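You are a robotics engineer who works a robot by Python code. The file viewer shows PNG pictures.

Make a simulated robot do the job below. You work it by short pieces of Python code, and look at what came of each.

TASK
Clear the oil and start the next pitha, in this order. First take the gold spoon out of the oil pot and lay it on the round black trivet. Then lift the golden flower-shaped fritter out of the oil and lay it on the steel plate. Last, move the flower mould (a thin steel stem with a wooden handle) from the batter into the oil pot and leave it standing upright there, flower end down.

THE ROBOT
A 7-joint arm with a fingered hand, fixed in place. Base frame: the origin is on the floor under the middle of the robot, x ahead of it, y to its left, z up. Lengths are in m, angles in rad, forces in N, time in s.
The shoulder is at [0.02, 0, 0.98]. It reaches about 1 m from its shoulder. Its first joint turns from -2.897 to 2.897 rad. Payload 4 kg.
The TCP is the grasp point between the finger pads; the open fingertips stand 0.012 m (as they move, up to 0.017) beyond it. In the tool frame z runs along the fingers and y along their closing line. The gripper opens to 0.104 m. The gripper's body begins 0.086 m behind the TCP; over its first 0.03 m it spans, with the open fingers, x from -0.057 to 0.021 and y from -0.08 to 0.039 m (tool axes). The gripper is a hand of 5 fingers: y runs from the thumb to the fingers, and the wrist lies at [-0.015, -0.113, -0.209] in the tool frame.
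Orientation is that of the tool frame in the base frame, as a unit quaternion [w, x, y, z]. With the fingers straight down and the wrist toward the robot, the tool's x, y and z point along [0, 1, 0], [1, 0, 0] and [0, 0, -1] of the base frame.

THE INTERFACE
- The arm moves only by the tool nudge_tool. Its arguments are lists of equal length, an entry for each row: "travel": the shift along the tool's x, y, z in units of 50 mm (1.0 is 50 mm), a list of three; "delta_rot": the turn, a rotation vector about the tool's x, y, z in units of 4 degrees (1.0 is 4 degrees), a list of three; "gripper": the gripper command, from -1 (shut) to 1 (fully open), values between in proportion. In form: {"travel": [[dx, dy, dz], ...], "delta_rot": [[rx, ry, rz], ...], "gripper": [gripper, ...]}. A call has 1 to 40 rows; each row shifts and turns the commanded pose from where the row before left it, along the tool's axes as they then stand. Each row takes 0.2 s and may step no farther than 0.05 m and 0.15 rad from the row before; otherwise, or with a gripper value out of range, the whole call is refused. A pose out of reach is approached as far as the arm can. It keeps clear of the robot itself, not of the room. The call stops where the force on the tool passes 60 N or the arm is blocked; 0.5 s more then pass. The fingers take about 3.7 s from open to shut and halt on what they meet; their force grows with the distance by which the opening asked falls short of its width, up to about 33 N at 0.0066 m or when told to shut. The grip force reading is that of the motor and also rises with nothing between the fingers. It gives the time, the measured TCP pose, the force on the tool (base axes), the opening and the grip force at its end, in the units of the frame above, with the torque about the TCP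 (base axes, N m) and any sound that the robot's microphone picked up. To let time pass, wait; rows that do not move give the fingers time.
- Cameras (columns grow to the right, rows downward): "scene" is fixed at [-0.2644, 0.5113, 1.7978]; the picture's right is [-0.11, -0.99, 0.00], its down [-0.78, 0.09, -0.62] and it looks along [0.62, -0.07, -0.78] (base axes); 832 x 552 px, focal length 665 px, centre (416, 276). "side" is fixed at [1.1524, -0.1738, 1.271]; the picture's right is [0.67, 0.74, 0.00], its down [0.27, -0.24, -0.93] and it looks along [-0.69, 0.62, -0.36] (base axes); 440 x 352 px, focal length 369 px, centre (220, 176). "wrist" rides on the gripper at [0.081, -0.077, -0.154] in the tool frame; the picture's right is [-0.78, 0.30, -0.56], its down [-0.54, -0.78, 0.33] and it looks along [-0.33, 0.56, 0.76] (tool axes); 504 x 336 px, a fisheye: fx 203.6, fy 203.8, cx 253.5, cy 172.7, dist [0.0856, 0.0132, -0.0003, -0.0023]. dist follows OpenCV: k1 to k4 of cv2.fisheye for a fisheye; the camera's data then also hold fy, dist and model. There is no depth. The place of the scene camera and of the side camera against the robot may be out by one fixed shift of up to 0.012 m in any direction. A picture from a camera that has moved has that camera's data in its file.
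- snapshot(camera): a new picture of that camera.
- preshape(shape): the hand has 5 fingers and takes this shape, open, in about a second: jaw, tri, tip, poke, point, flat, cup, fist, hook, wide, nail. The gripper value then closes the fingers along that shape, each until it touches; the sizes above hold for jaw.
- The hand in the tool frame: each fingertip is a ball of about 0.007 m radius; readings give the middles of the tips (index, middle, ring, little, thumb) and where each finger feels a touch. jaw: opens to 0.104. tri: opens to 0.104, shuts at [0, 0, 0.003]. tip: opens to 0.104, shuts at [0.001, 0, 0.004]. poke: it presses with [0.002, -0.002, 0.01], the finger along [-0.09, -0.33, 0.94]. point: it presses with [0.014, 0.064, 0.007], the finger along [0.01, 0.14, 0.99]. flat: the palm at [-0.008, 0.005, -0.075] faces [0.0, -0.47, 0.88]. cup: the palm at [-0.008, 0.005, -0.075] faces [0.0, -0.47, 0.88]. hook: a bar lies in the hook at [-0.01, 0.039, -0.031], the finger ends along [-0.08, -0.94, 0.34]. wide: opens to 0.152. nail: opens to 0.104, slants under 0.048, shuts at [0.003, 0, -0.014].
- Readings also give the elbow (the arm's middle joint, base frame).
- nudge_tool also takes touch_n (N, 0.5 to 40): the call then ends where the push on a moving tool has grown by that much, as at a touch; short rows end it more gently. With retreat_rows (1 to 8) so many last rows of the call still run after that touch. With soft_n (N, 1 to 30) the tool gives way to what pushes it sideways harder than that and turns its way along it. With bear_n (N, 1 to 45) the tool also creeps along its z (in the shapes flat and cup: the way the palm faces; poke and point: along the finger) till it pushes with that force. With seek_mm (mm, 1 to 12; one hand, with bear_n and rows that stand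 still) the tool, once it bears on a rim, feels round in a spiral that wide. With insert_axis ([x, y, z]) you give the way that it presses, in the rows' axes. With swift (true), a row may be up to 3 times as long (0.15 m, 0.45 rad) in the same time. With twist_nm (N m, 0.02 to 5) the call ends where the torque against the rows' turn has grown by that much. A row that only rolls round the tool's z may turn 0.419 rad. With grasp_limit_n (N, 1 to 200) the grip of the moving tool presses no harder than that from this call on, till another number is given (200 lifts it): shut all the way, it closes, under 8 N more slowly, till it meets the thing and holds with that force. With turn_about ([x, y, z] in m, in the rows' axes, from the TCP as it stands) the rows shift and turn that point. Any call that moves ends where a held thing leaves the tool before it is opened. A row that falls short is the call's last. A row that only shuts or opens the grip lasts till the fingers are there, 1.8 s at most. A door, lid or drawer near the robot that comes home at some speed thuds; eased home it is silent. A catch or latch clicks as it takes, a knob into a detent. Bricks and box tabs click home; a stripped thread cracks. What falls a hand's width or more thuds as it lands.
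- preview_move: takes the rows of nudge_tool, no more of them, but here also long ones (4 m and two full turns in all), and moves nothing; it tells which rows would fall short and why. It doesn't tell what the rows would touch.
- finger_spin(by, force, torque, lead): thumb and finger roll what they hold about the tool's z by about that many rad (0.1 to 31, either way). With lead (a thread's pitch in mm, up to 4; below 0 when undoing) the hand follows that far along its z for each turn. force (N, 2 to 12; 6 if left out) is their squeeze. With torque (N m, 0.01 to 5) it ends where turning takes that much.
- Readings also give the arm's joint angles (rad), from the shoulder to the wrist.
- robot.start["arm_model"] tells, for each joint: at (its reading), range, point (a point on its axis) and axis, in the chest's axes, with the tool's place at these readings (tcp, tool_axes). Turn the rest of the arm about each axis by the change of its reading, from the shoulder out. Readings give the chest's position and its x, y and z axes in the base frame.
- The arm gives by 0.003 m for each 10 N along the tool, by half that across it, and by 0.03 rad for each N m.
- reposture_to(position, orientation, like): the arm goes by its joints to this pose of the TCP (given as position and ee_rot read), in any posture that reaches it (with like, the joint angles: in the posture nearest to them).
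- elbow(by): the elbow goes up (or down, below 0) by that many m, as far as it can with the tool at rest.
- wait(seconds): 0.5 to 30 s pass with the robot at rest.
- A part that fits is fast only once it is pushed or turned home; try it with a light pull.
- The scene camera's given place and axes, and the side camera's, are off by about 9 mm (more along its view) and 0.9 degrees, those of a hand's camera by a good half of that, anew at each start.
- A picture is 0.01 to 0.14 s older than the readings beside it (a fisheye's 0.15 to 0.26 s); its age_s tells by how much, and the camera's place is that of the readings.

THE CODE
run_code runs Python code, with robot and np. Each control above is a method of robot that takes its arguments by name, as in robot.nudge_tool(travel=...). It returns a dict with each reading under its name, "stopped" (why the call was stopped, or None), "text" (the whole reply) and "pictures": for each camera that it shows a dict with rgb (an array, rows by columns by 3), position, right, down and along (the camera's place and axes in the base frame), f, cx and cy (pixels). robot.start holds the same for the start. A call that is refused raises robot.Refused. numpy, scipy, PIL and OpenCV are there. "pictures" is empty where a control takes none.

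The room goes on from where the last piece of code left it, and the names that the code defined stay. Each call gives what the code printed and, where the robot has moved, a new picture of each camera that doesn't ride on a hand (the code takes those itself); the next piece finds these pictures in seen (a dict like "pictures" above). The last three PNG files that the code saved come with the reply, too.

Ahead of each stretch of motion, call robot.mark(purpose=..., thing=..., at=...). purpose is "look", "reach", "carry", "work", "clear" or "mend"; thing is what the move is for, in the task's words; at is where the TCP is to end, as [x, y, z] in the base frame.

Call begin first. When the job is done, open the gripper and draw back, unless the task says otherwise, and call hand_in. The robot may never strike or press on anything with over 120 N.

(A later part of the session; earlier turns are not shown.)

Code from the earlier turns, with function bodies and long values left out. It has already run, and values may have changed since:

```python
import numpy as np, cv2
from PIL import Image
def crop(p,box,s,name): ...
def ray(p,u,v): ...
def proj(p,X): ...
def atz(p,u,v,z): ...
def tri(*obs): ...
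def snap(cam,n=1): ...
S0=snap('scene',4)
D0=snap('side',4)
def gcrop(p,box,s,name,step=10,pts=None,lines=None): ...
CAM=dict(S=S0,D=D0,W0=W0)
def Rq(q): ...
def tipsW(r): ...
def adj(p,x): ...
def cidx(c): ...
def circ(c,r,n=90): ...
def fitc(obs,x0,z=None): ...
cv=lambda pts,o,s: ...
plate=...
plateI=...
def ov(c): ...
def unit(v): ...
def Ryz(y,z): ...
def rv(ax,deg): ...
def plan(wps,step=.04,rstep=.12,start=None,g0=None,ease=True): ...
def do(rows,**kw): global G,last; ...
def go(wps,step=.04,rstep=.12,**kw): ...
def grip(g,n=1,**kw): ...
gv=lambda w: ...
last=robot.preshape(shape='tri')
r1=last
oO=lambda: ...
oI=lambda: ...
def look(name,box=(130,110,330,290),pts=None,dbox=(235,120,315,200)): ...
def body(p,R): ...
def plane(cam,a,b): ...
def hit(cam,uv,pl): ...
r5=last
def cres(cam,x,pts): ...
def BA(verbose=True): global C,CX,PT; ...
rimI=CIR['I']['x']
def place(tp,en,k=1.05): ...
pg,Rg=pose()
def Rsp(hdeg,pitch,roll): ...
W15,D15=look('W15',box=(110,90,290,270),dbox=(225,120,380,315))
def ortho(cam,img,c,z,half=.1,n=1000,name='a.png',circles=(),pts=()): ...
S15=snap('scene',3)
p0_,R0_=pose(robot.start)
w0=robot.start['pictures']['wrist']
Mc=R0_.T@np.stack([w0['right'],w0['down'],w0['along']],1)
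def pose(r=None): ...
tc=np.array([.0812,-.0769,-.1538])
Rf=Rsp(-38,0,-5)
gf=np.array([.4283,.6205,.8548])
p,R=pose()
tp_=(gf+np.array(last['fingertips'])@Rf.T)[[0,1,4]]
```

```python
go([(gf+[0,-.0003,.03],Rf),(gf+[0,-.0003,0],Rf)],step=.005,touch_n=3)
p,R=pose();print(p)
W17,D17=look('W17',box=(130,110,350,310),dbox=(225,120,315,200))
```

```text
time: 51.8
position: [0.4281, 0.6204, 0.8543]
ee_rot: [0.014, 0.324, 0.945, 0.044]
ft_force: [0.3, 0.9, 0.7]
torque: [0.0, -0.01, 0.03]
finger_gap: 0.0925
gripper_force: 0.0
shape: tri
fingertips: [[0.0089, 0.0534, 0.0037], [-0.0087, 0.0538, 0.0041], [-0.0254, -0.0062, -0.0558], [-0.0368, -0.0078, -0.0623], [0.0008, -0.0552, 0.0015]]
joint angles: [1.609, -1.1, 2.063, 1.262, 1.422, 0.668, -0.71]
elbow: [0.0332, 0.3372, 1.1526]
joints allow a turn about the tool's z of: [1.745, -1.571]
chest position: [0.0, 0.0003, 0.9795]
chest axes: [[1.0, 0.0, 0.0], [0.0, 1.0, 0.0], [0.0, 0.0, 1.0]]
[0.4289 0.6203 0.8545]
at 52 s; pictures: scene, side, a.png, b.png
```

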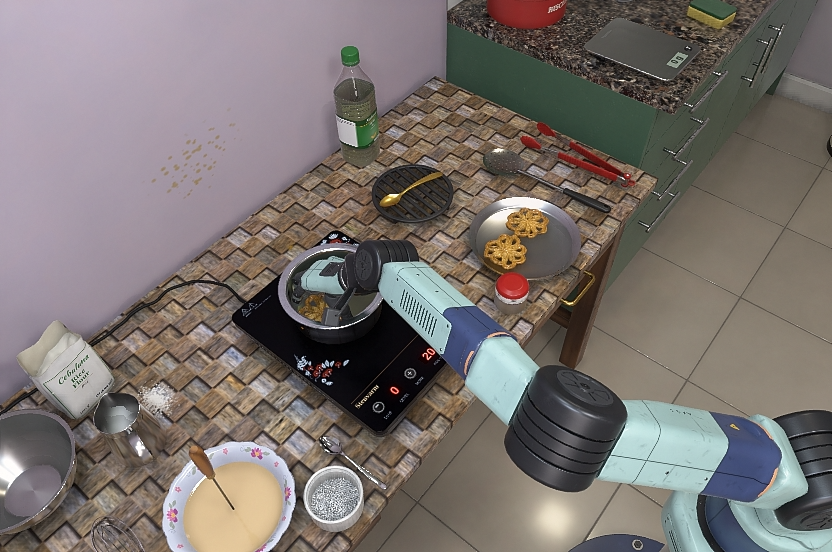

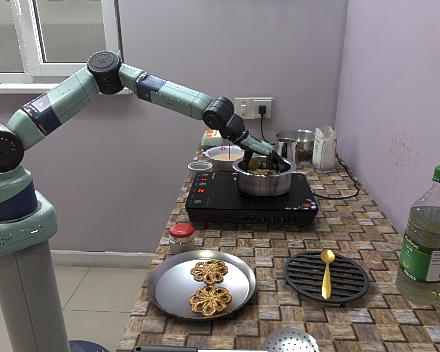

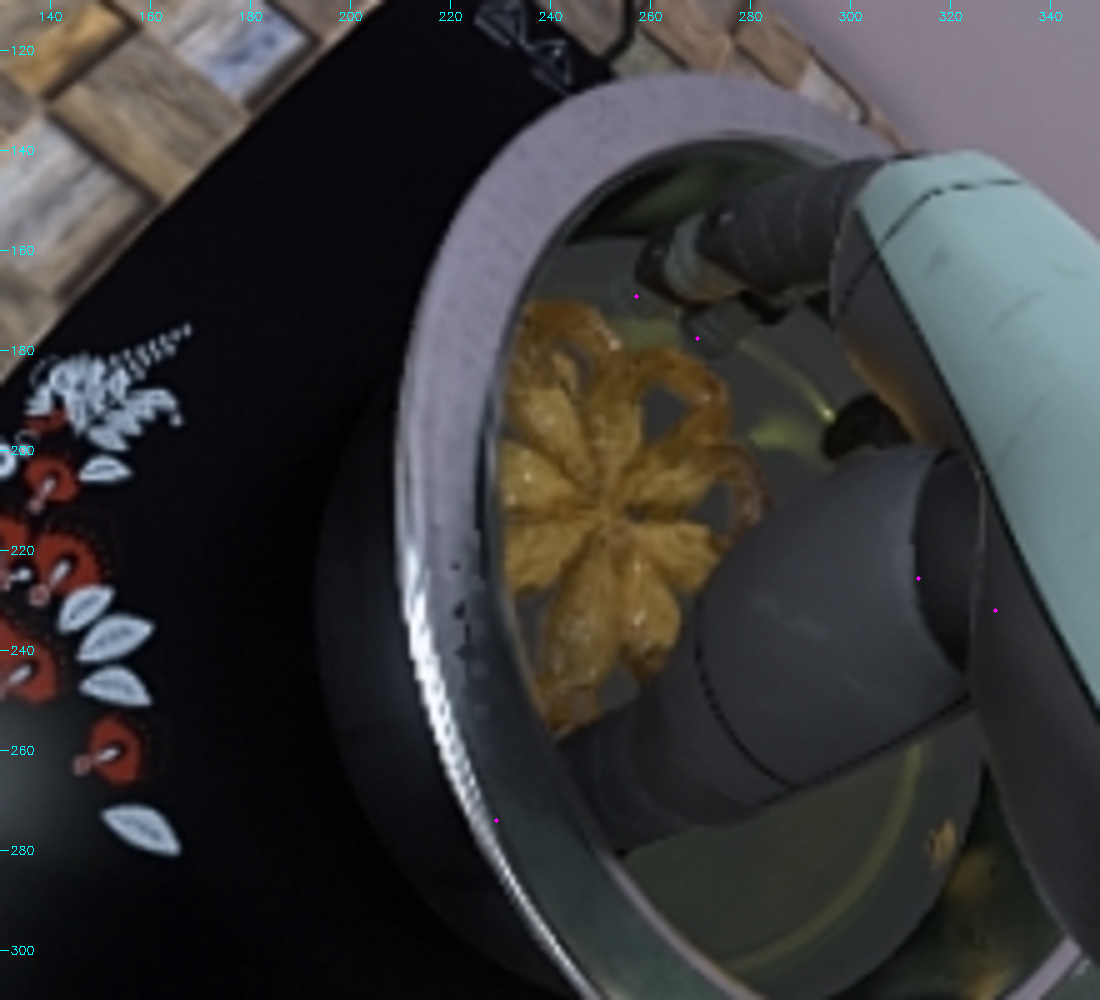

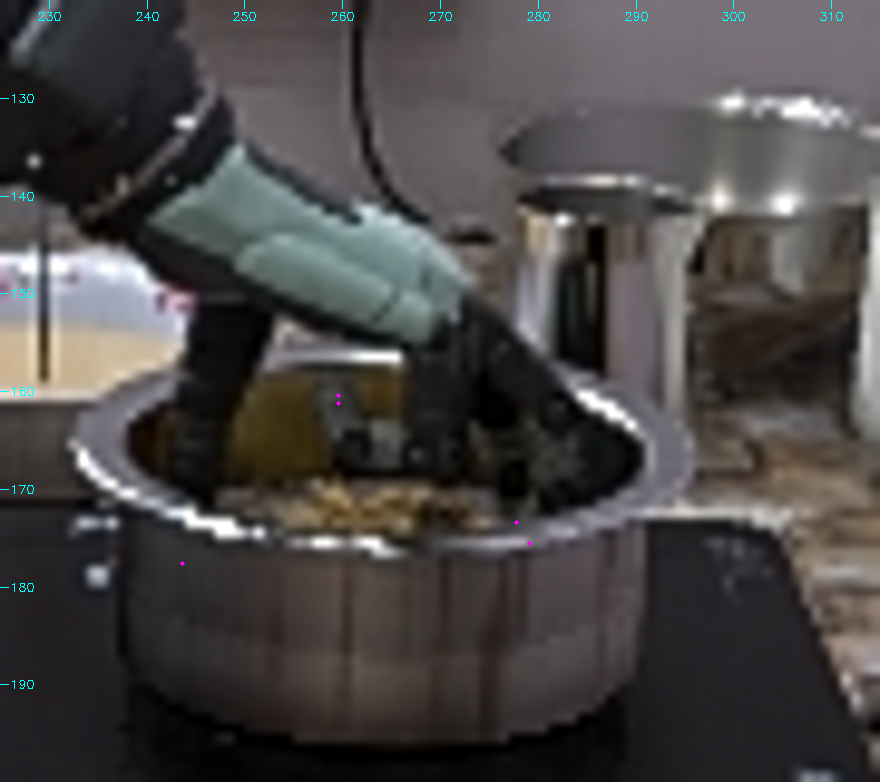

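```python
grip(-1,2,grasp_limit_n=3)
W18,D18=look('W18',box=(190,130,330,290),dbox=(225,120,315,200))
```

```text
time: 53.5
position: [0.4282, 0.6204, 0.8542]
ee_rot: [0.014, 0.324, 0.945, 0.044]
ft_force: [0.5, 0.3, -0.8]
mean force: [-0.15, -0.18, 0.08]
torque: [-0.02, -0.01, 0.01]
finger_gap: 0.0772
gripper_force: 2.6
shape: tri
fingertips: [[0.0092, 0.0437, 0.0039], [-0.0087, 0.0491, 0.0048], [-0.0252, -0.0061, -0.0597], [-0.0357, -0.0068, -0.0663], [0.0001, -0.0461, 0.0029]]
touch: [[0.0069, 0.0391, 0.0025], [-0.0075, 0.0438, 0.0027], -, -, [-0.0001, -0.0411, -0.0007]]
joint angles: [1.609, -1.1, 2.063, 1.262, 1.422, 0.668, -0.71]
elbow: [0.0332, 0.3372, 1.1526]
joints allow a turn about the tool's z of: [1.745, -1.571]
chest position: [0.0, 0.0003, 0.9795]
chest axes: [[1.0, 0.0, 0.0], [0.0, 1.0, 0.0], [0.0, 0.0, 1.0]]
at 54 s; pictures: scene, side, a.png, b.png
```

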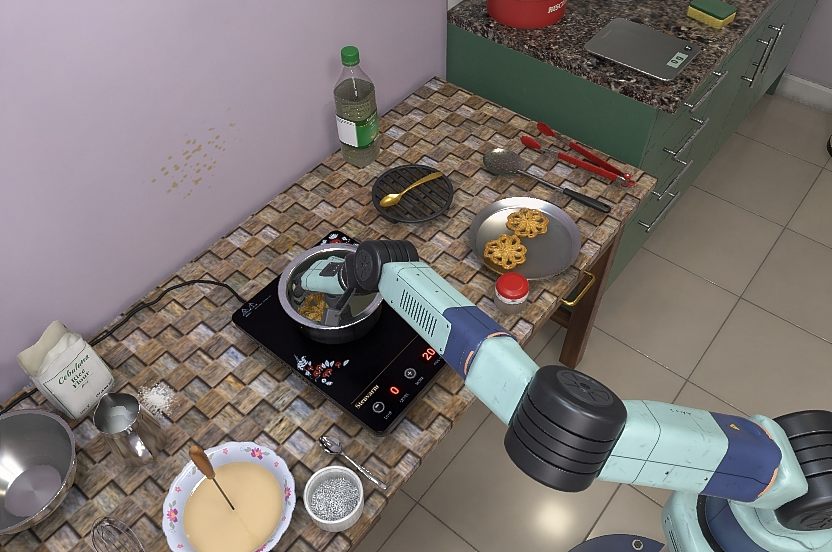

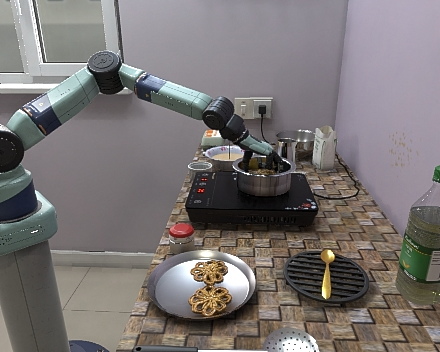

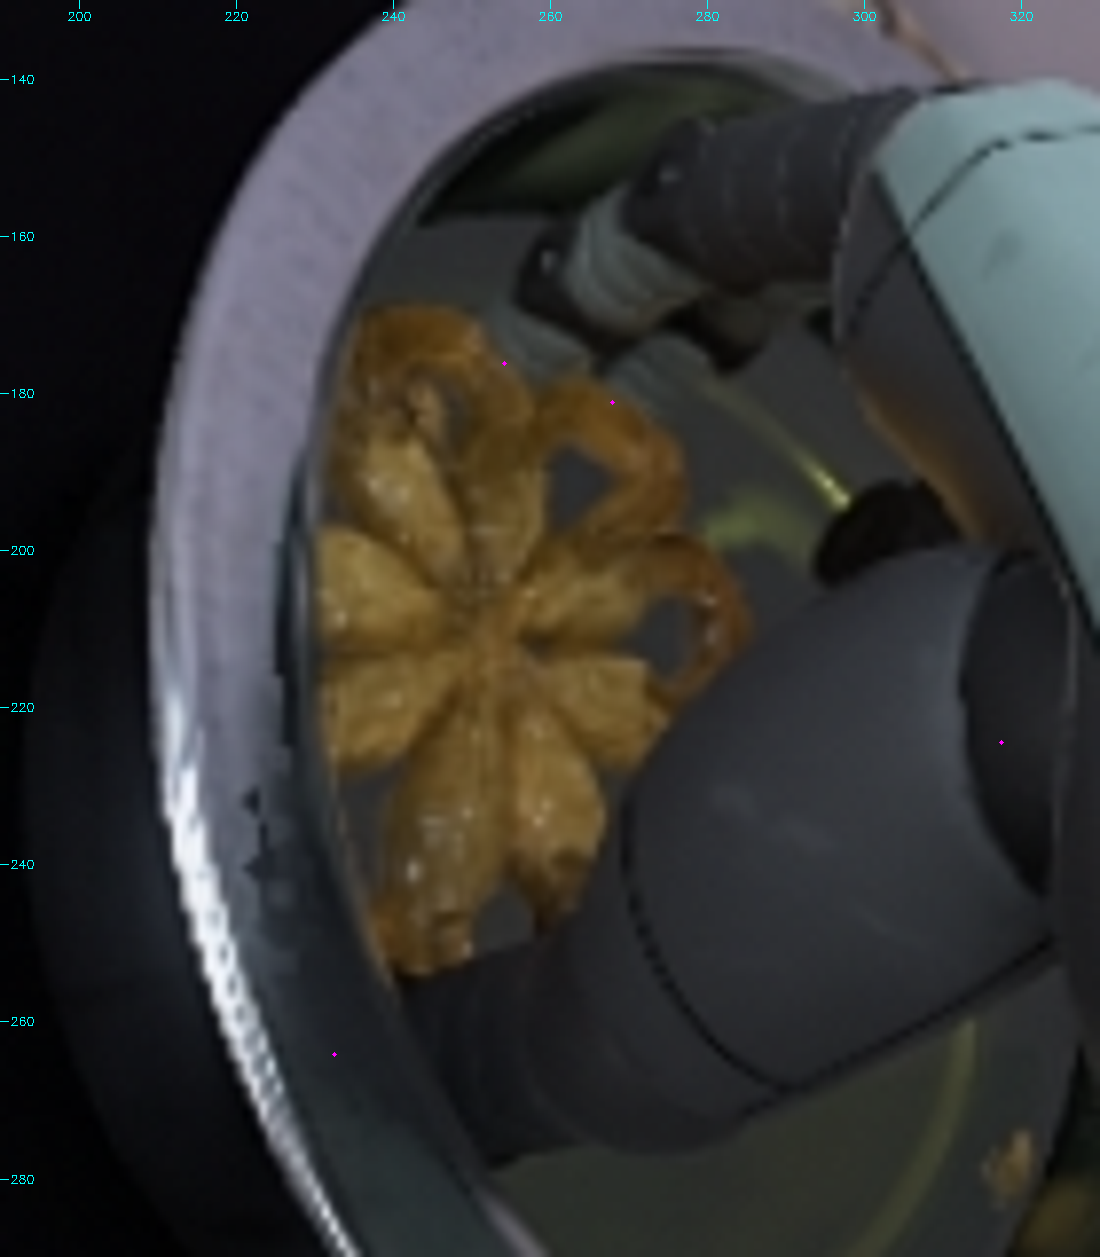

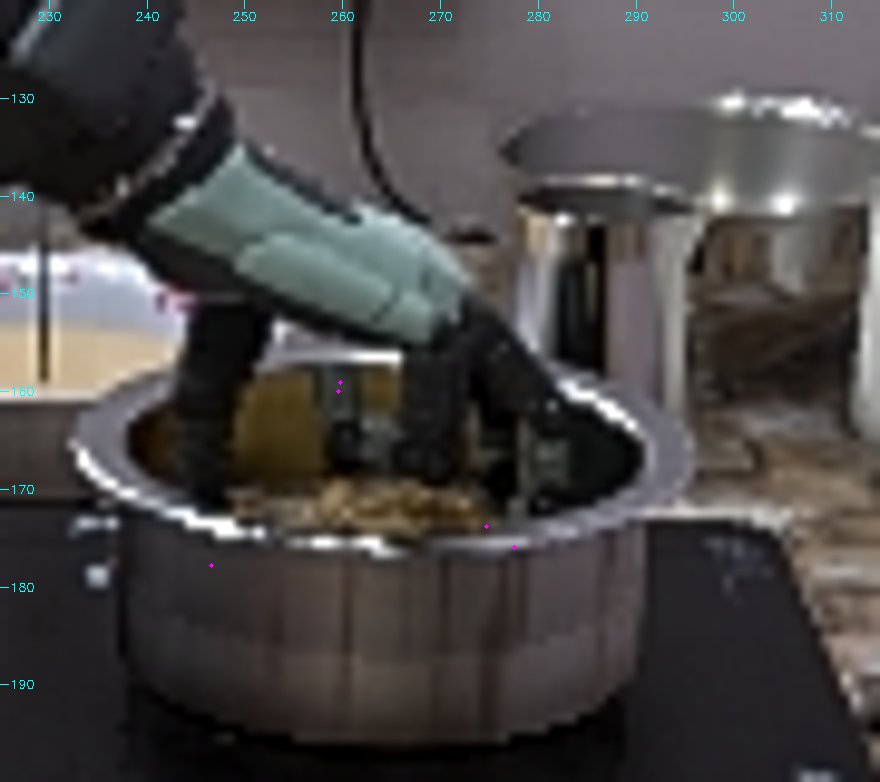

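```python
p,R=pose()
robot.mark(purpose='carry',thing='golden flower-shaped fritter',at=[.596,.177,.776])
go([(p+[.008,-.006,.012],None),(p+[.016,-.012,.04],None),(p+[.022,-.018,.085],None)],step=[.005,.008,.014])
W19,D19=look('W19',box=(170,130,330,290),dbox=(225,110,315,200))
plate,e=fitc([(C['S'],cv([(476,500),(924,525),(690,346),(735,681)],(350,110),4)),
 (C['D'],cv([(69,765),(505,745),(305,619),(265,897)],(130,95),4))],plate);print(plate,e)
plateI,e=fitc([(C['S'],cv([(506,510),(888,535),(690,387)],(350,110),4)),
 (C['D'],cv([(100,780),(477,765),(300,656)],(130,95),4))],plateI);print(plateI,e)
Rp=Rsp(-126,0,0);gp=np.array([.596,.178,.776])
ortho(C['S'],S15['rgb'],plate,.768,half=.15,name='c.png',circles=[(plateI,plateI[3]),(gp,.045)],pts=(gp+np.array(last['fingertips'])*[1,1.12,1]@Rp.T)[[0,1,4]])
```

```text
time: 56.4
position: [0.4513, 0.6029, 0.9411]
ee_rot: [0.016, 0.325, 0.945, 0.045]
ft_force: [0.4, -0.6, 0.7]
torque: [0.02, -0.01, -0.03]
finger_gap: 0.0772
gripper_force: 2.6
shape: tri
fingertips: [[0.0092, 0.0437, 0.0039], [-0.0087, 0.0491, 0.0048], [-0.0248, -0.0053, -0.0593], [-0.0357, -0.0068, -0.0663], [0.0001, -0.0461, 0.0029]]
touch: [[0.007, 0.0382, 0.0028], [-0.0076, 0.0446, 0.0038], -, -, [0.0002, -0.0407, -0.002]]
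joint angles: [1.642, -1.012, 1.972, 1.194, 1.318, 0.813, -0.634]
elbow: [0.043, 0.3214, 1.1793]
joints allow a turn about the tool's z of: [1.571, -1.396]
chest position: [0.0, 0.0003, 0.9795]
chest axes: [[1.0, 0.0, 0.0], [0.0, 1.0, 0.0], [0.0, 0.0, 1.0]]
[0.632  0.2201 0.7786 0.1145] 0.5951910061193673
[0.6329 0.2197 0.7643 0.0987] 0.6631565847568076
at 57 s; pictures: scene, side, a.png, b.png, c.png
```

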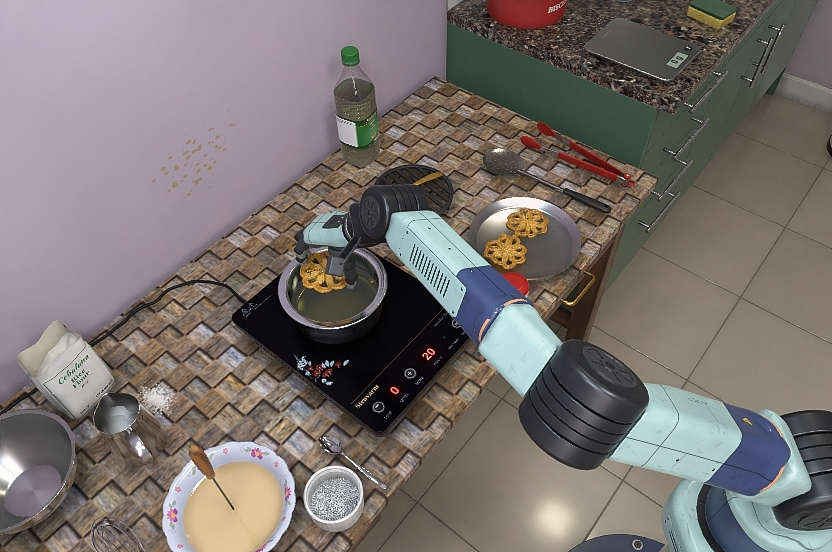

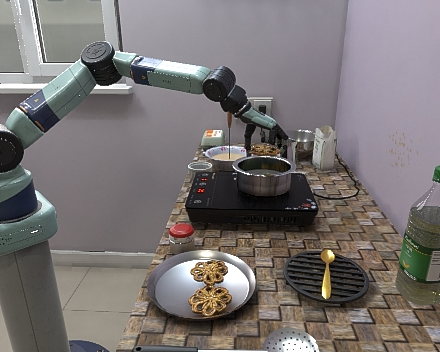

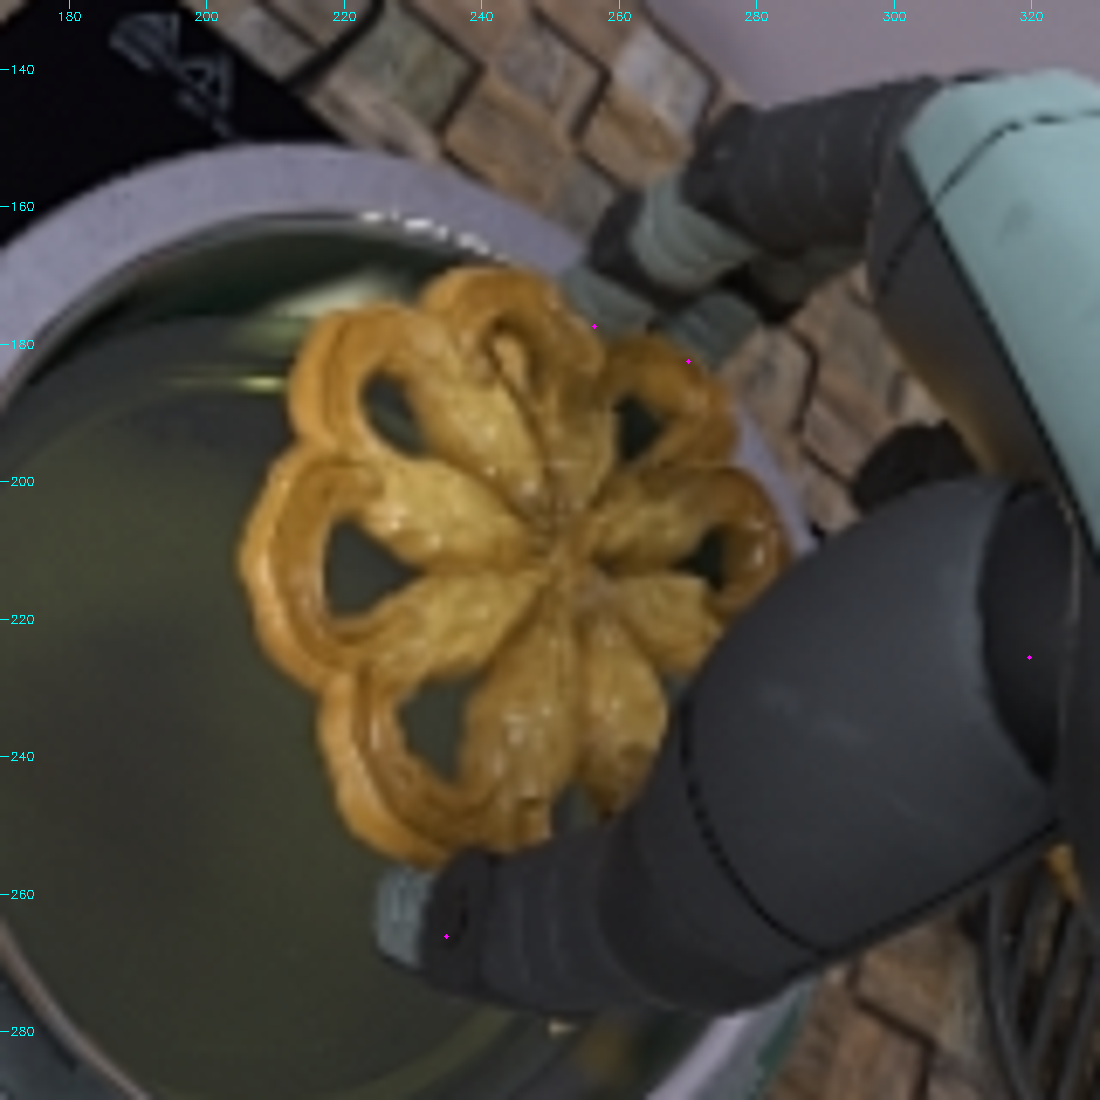

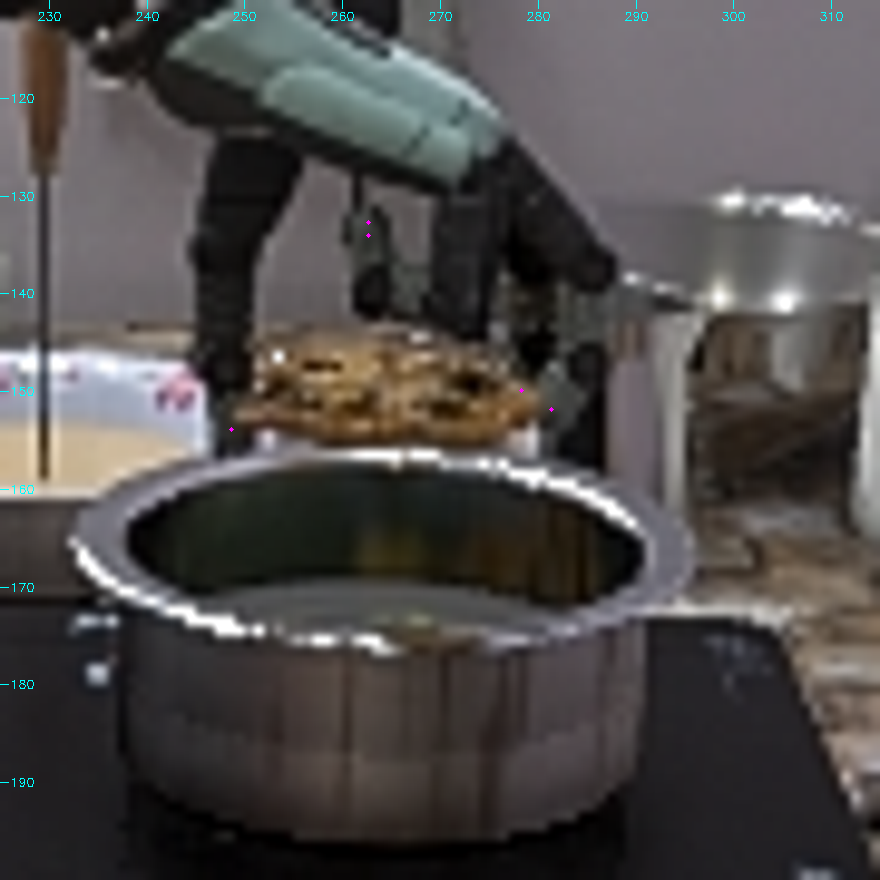

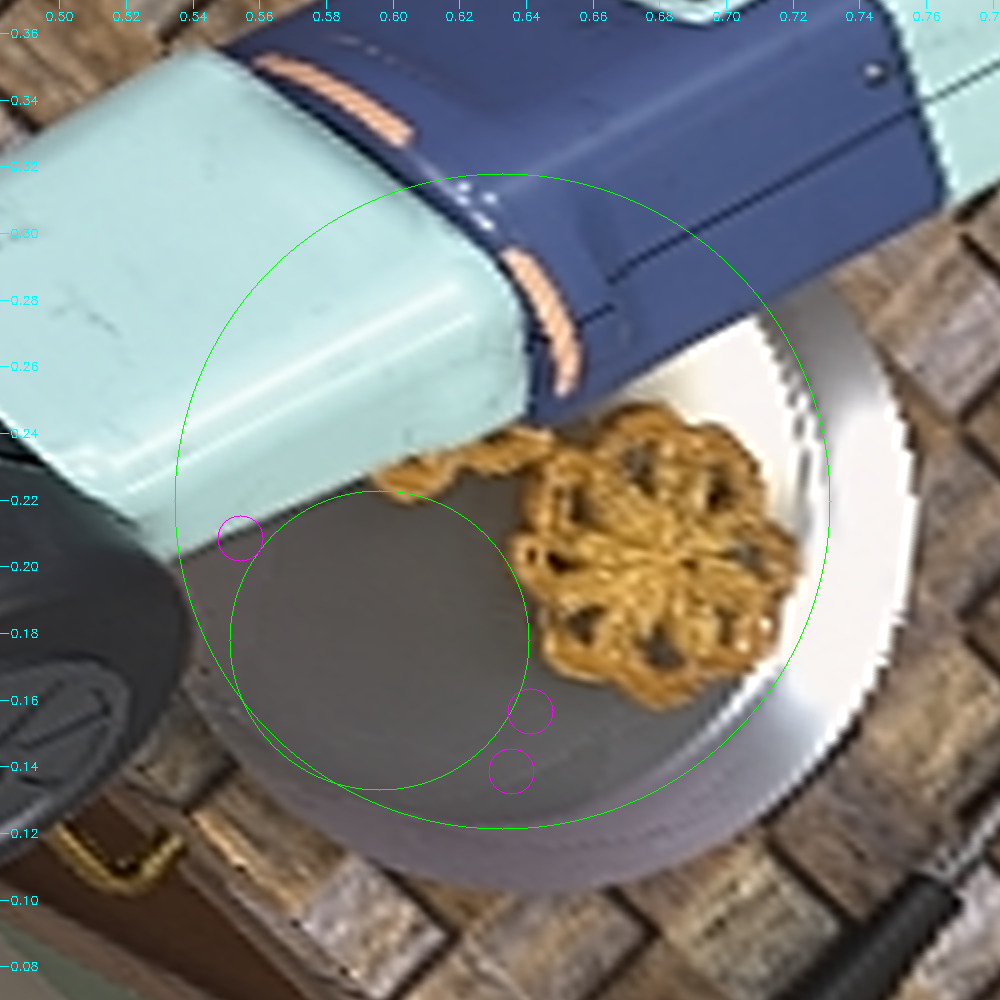

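```python
Rp=Rsp(-130,0,0);gp=np.array([.5945,.175,.776])
robot.mark(purpose='carry',thing='golden flower-shaped fritter',at=gp.tolist())
rows=plan([(np.array([.535,.42,.945]),Rsp(-75,0,-3)),(gp+[-.003,.025,.10],Rsp(-126,0,0)),(gp+[0,0,.028],Rp)],step=[.03,.03,.018],rstep=.11)
pv=robot.preview_move(**rows)['text'];print(pv)
if pv.startswith('every'):
    do(rows)
    p,R=pose();print(p)
    W20,D20=look('W20',box=(110,90,350,310),dbox=(135,215,265,325))
    ortho(C['S'],S0['rgb'],plate,.768,half=.15,name='c.png',circles=[(plateI,plateI[3]),(p+.002*R[:,0],.044)],pts=tipsW(last)[[0,1,4]])
```

```text
every row is in reach
fingertips at the last pose, as now bent (base frame): [[0.631, 0.151, 0.799], [0.623, 0.134, 0.799], [0.571, 0.157, 0.863], [0.563, 0.149, 0.869], [0.557, 0.202, 0.801]]
time: 61.2
position: [0.5918, 0.1731, 0.8028]
ee_rot: [-0.001, 0.907, 0.421, -0.002]
ft_force: [0.0, 0.3, -0.1]
torque: [0.0, 0.02, 0.01]
finger_gap: 0.0772
gripper_force: 3.2
shape: tri
fingertips: [[0.0092, 0.0437, 0.0039], [-0.0087, 0.0491, 0.0048], [-0.0248, -0.0053, -0.0593], [-0.0357, -0.0068, -0.0663], [0.0001, -0.0461, 0.0029]]
touch: [[0.0071, 0.039, 0.0028], [-0.0079, 0.0436, 0.0027], -, -, [-0.0003, -0.0415, -0.0009]]
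joint angles: [1.918, -1.234, 1.826, 1.59, 0.862, 0.761, 0.613]
elbow: [0.1429, 0.3371, 1.1043]
joints allow a turn about the tool's z of: [2.269, -3.665]
chest position: [0.0, 0.0003, 0.9795]
chest axes: [[1.0, 0.0, 0.0], [0.0, 1.0, 0.0], [0.0, 0.0, 1.0]]
[0.592  0.1736 0.8039]
at 61 s; pictures: scene, side, a.png, b.png, c.png
```

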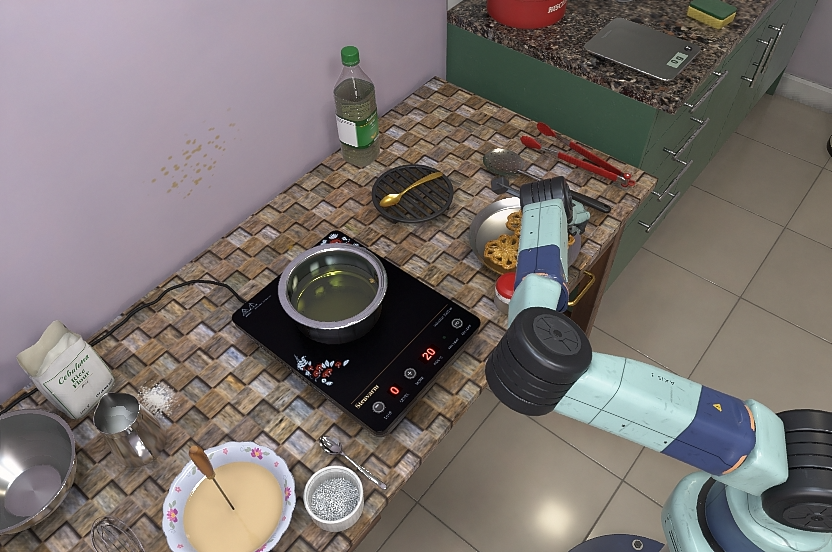

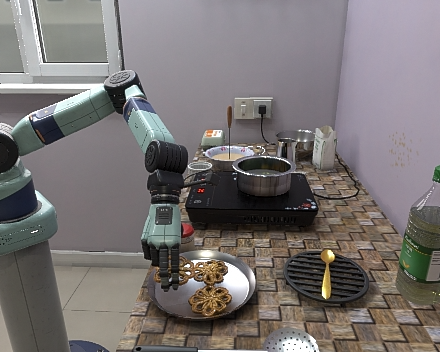

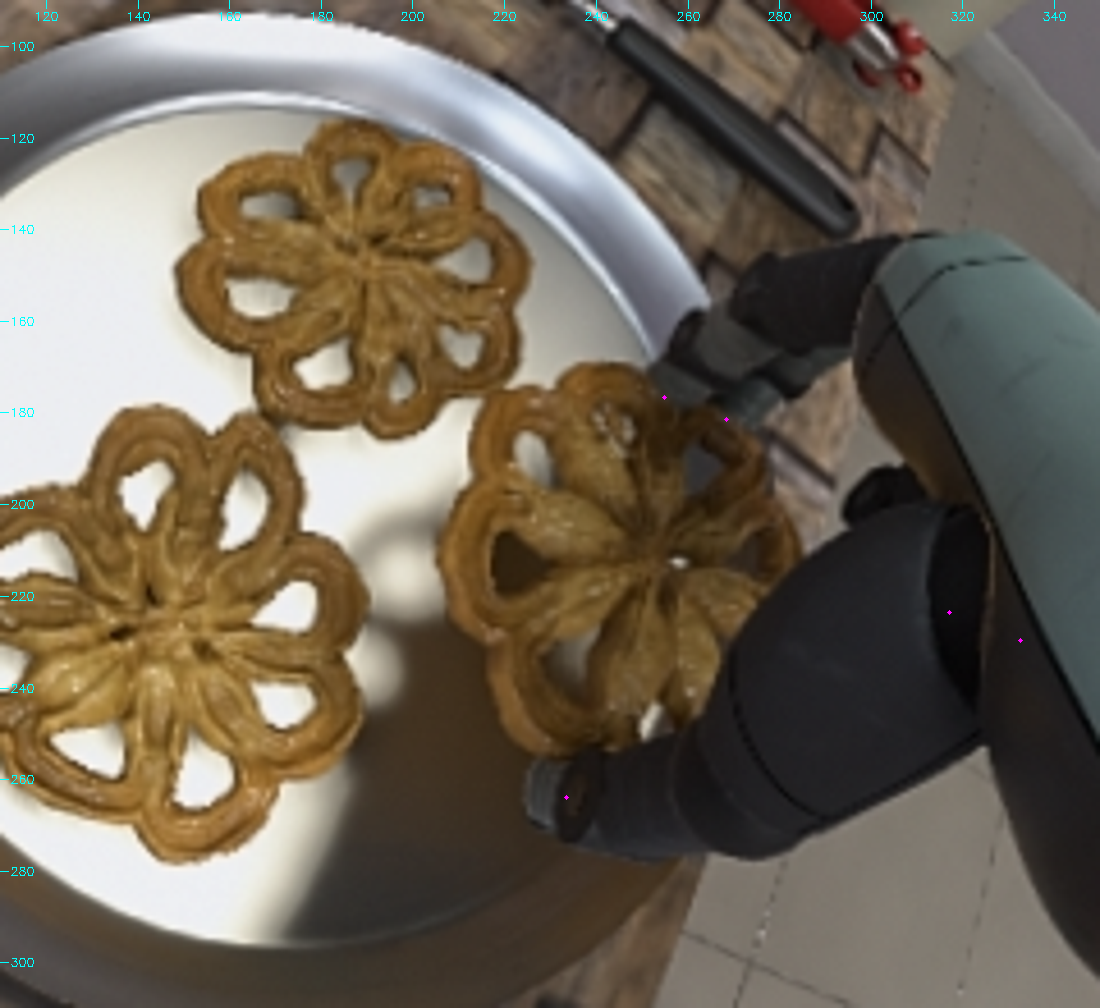

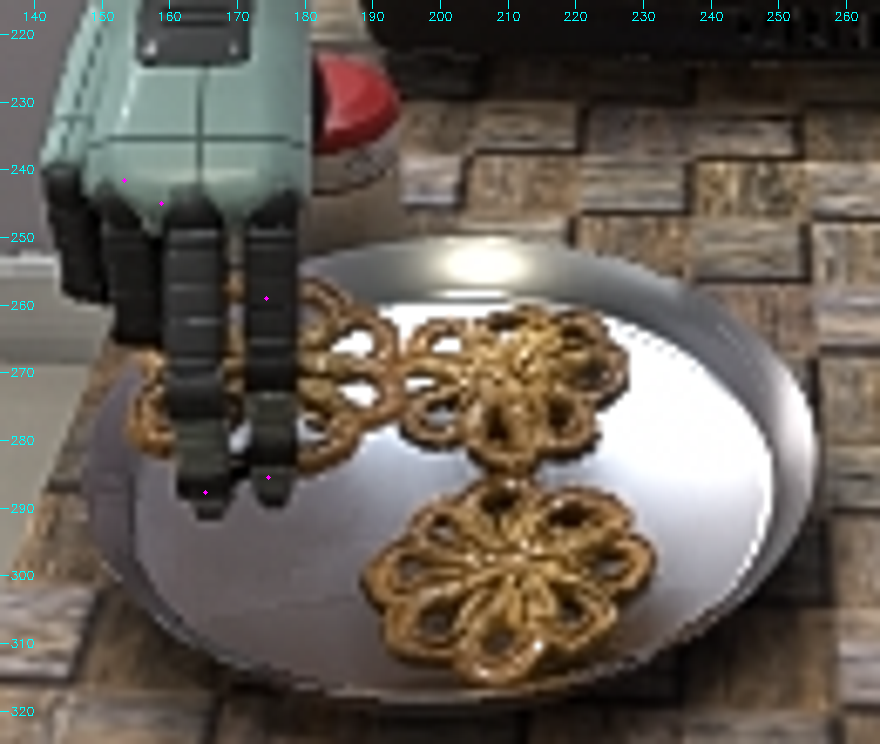

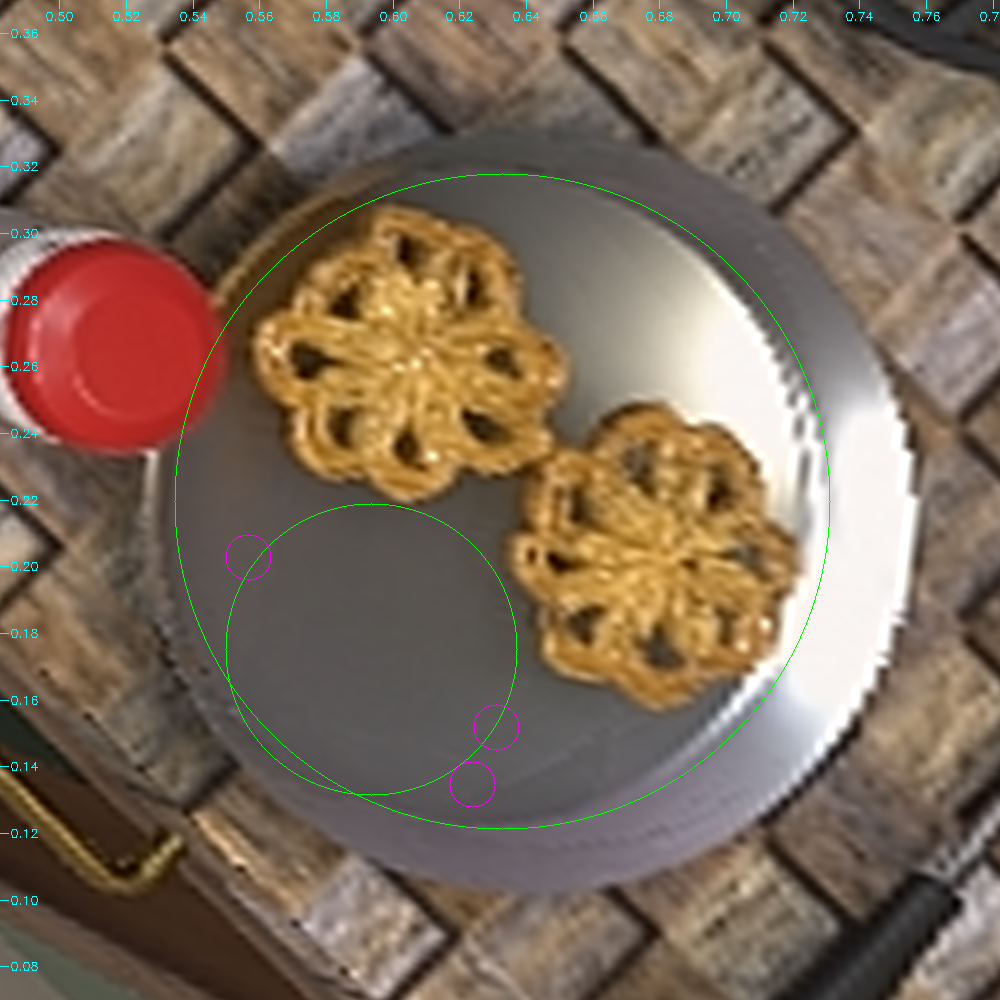

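```python
go([(np.array([.5948,.1755,.786]),None),(np.array([.5948,.1755,.7745]),None)],step=[.005,.003],touch_n=2)
robot.mark(purpose='clear',thing='golden flower-shaped fritter',at=[.59,.18,.85])
do(dict(travel=[[0,0,0],[0,0,0],[0,0,-.02]],delta_rot=[[0,0,0]]*3,gripper=[gv(.084),gv(.091),gv(.097)]))
W21,D21=look('W21',box=(110,90,350,310),dbox=(135,215,265,325))
gcrop(D0,(215,98,245,168),14,'c.png',5,pts=proj(C['D'],[PT['J'],PT['K'],PT['L']]))
```

```text
time: 63.3
position: [0.5938, 0.1751, 0.7743]
ee_rot: [-0.001, 0.907, 0.421, -0.002]
ft_force: [0.8, 0.4, -0.6]
torque: [-0.03, 0.01, -0.02]
finger_gap: 0.0772
gripper_force: 2.3
shape: tri
fingertips: [[0.0092, 0.0437, 0.0039], [-0.0087, 0.0491, 0.0048], [-0.0248, -0.0053, -0.0593], [-0.0357, -0.0068, -0.0663], [0.0001, -0.0461, 0.0029]]
touch: [[0.0073, 0.0387, 0.0035], [-0.008, 0.0436, 0.0029], -, -, [-0.0006, -0.0402, -0.0015]]
joint angles: [1.946, -1.241, 1.906, 1.583, 0.824, 0.696, 0.663]
elbow: [0.1541, 0.3333, 1.103]
joints allow a turn about the tool's z of: [2.269, -0.698]
chest position: [0.0, 0.0003, 0.9795]
chest axes: [[1.0, 0.0, 0.0], [0.0, 1.0, 0.0], [0.0, 0.0, 1.0]]
time: 65.0
position: [0.5934, 0.1753, 0.7751]
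ee_rot: [-0.001, 0.907, 0.421, -0.002]
ft_force: [0.0, 0.0, 1.4]
torque: [0.0, 0.0, 0.0]
finger_gap: 0.0951
gripper_force: 0.0
shape: tri
fingertips: [[0.0097, 0.0561, 0.0036], [-0.0091, 0.0559, 0.0033], [-0.0248, -0.0065, -0.0554], [-0.0357, -0.0077, -0.0616], [0.0002, -0.0572, 0.0022]]
joint angles: [1.946, -1.239, 1.904, 1.583, 0.824, 0.696, 0.663]
elbow: [0.152, 0.3346, 1.1056]
joints allow a turn about the tool's z of: [2.269, -0.698]
chest position: [0.0, 0.0003, 0.9795]
chest axes: [[1.0, 0.0, 0.0], [0.0, 1.0, 0.0], [0.0, 0.0, 1.0]]
at 65 s; pictures: scene, side, a.png, b.png, c.png
```

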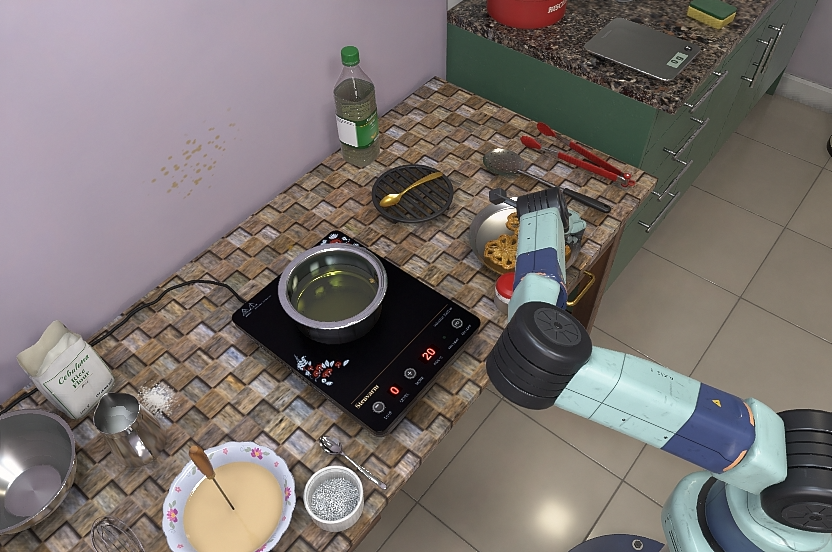

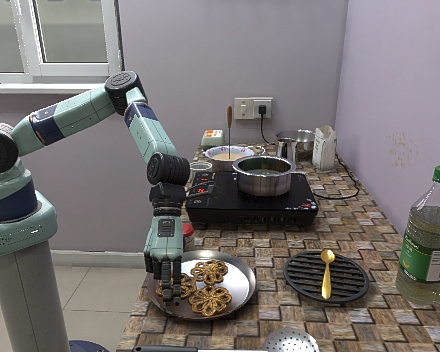

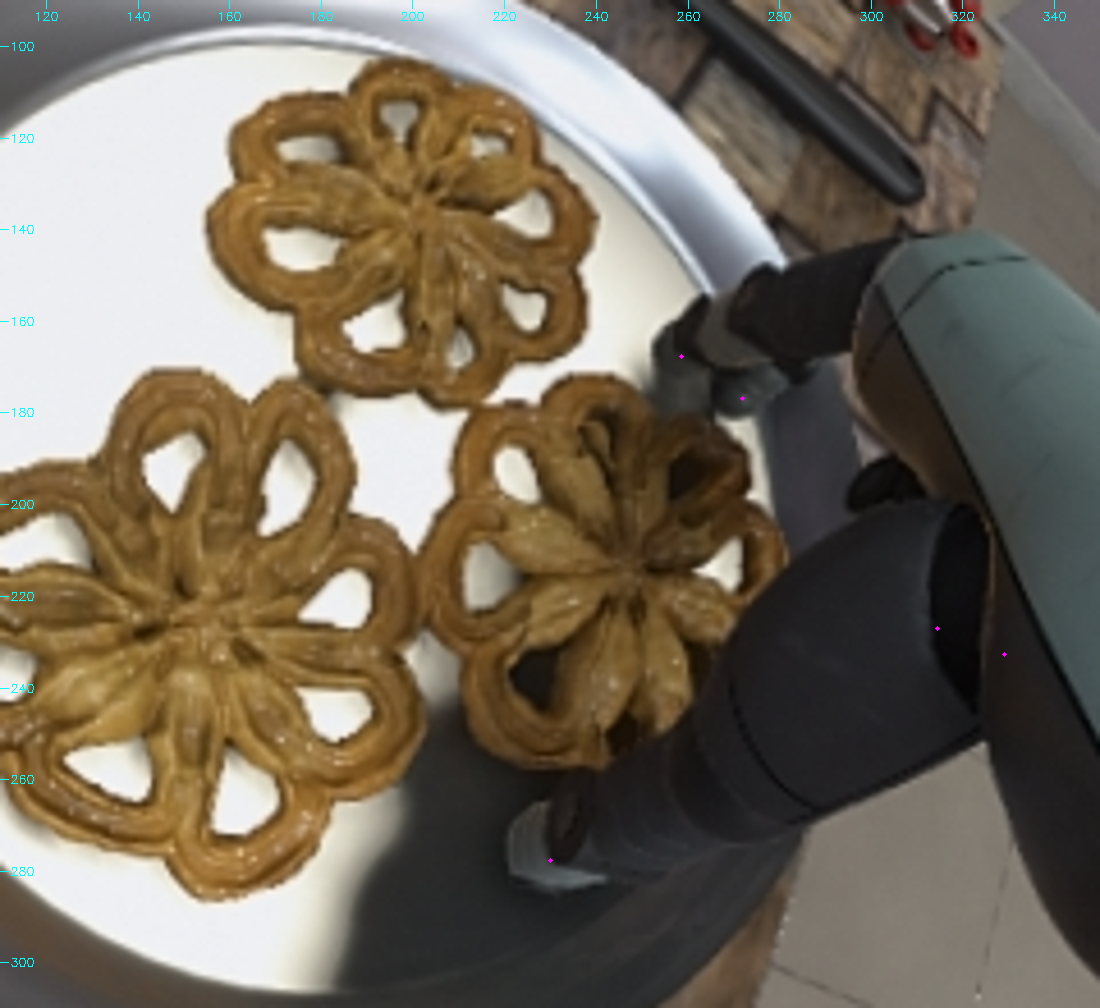

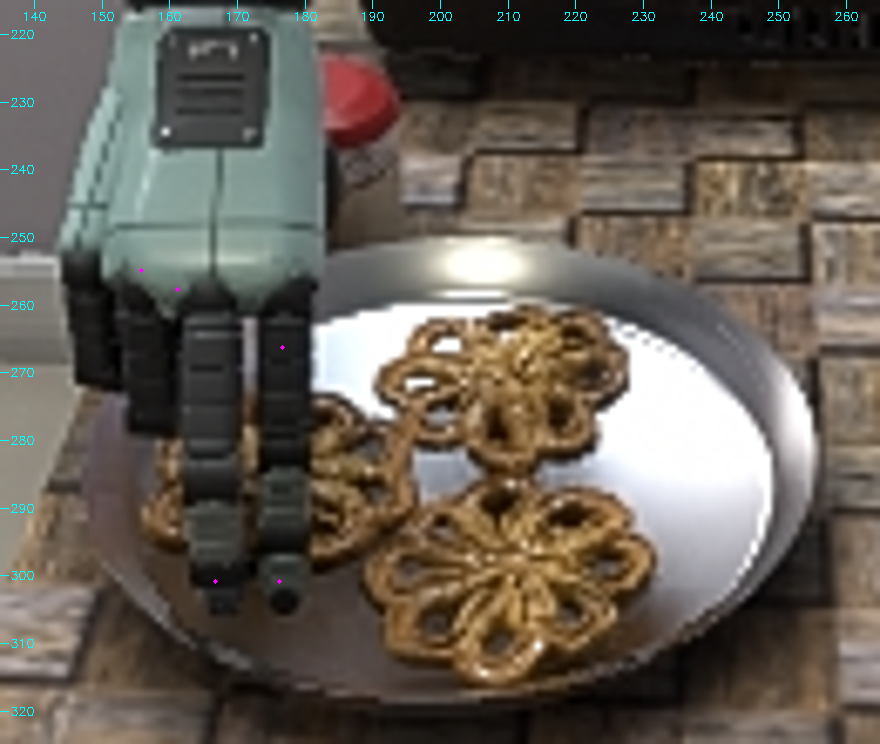

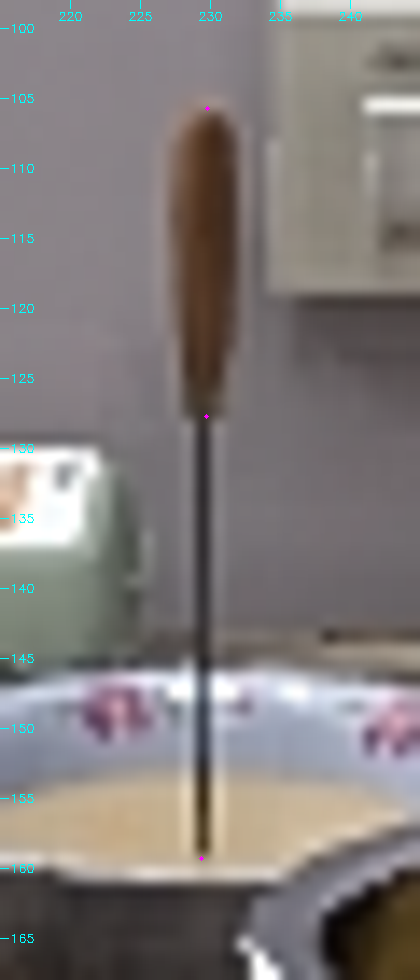

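```python
p,R=pose();Rm_=Rsp(-14,0,0);mh=np.array([.1212,.7697,0]);gm=mh-.0015*Rm_[:,1]+[0,0,.969]
rows=plan([(p+[0,0,.03],None,gv(.097)),(p+[-.015,.025,.11],Rsp(-124,0,0),gv(.097)),(np.array([.39,.51,1.03]),Rsp(-68,0,0),gv(.07)),(gm+[.015,-.015,.095],Rm_,gv(.05)),(gm+[0,0,.062],Rm_,gv(.05))],step=[.012,.03,.042,.042,.02],rstep=.125)
pv=robot.preview_move(**rows)['text'];print(pv,len(rows['travel']))
if pv.startswith('every'):
    robot.mark(purpose='reach',thing='flower mould',at=gm.tolist())
    do(rows)
    p,R=pose();print(p)
    W22,D22=look('W22',box=(110,110,330,320),dbox=(140,60,300,325),pts=[PT['J'],PT['K'],PT['L']])
    gcrop(D22,(195,60,265,135),12,'b.png',10,pts=proj(C['D'],[PT['J'],PT['K'],*tipsW(last)]))
```

```text
every row is in reach
fingertips at the last pose, as now bent (base frame): [[0.124, 0.823, 1.027], [0.142, 0.818, 1.027], [0.142, 0.753, 1.086], [0.152, 0.75, 1.093], [0.106, 0.711, 1.029]] 27
time: 70.8
position: [0.1194, 0.7663, 1.03]
ee_rot: [0.0, 0.123, 0.992, -0.001]
ft_force: [1.0, -0.1, -0.3]
torque: [-0.03, 0.04, 0.04]
finger_gap: 0.0501
gripper_force: 0.0
shape: tri
fingertips: [[0.0079, 0.0315, 0.0047], [-0.009, 0.034, 0.005], [-0.0235, -0.0075, -0.0547], [-0.0357, -0.0077, -0.0616], [-0.0001, -0.0335, 0.0029]]
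joint angles: [1.367, -0.963, 2.149, 0.747, 0.874, 1.049, -0.183]
elbow: [-0.0429, 0.3051, 1.1953]
joints allow a turn about the tool's z of: [0.873, -0.873]
chest position: [0.0, 0.0003, 0.9795]
chest axes: [[1.0, 0.0, 0.0], [0.0, 1.0, 0.0], [0.0, 0.0, 1.0]]
[0.1183 0.7665 1.0303]
at 71 s; pictures: scene, side, a.png, b.png
```

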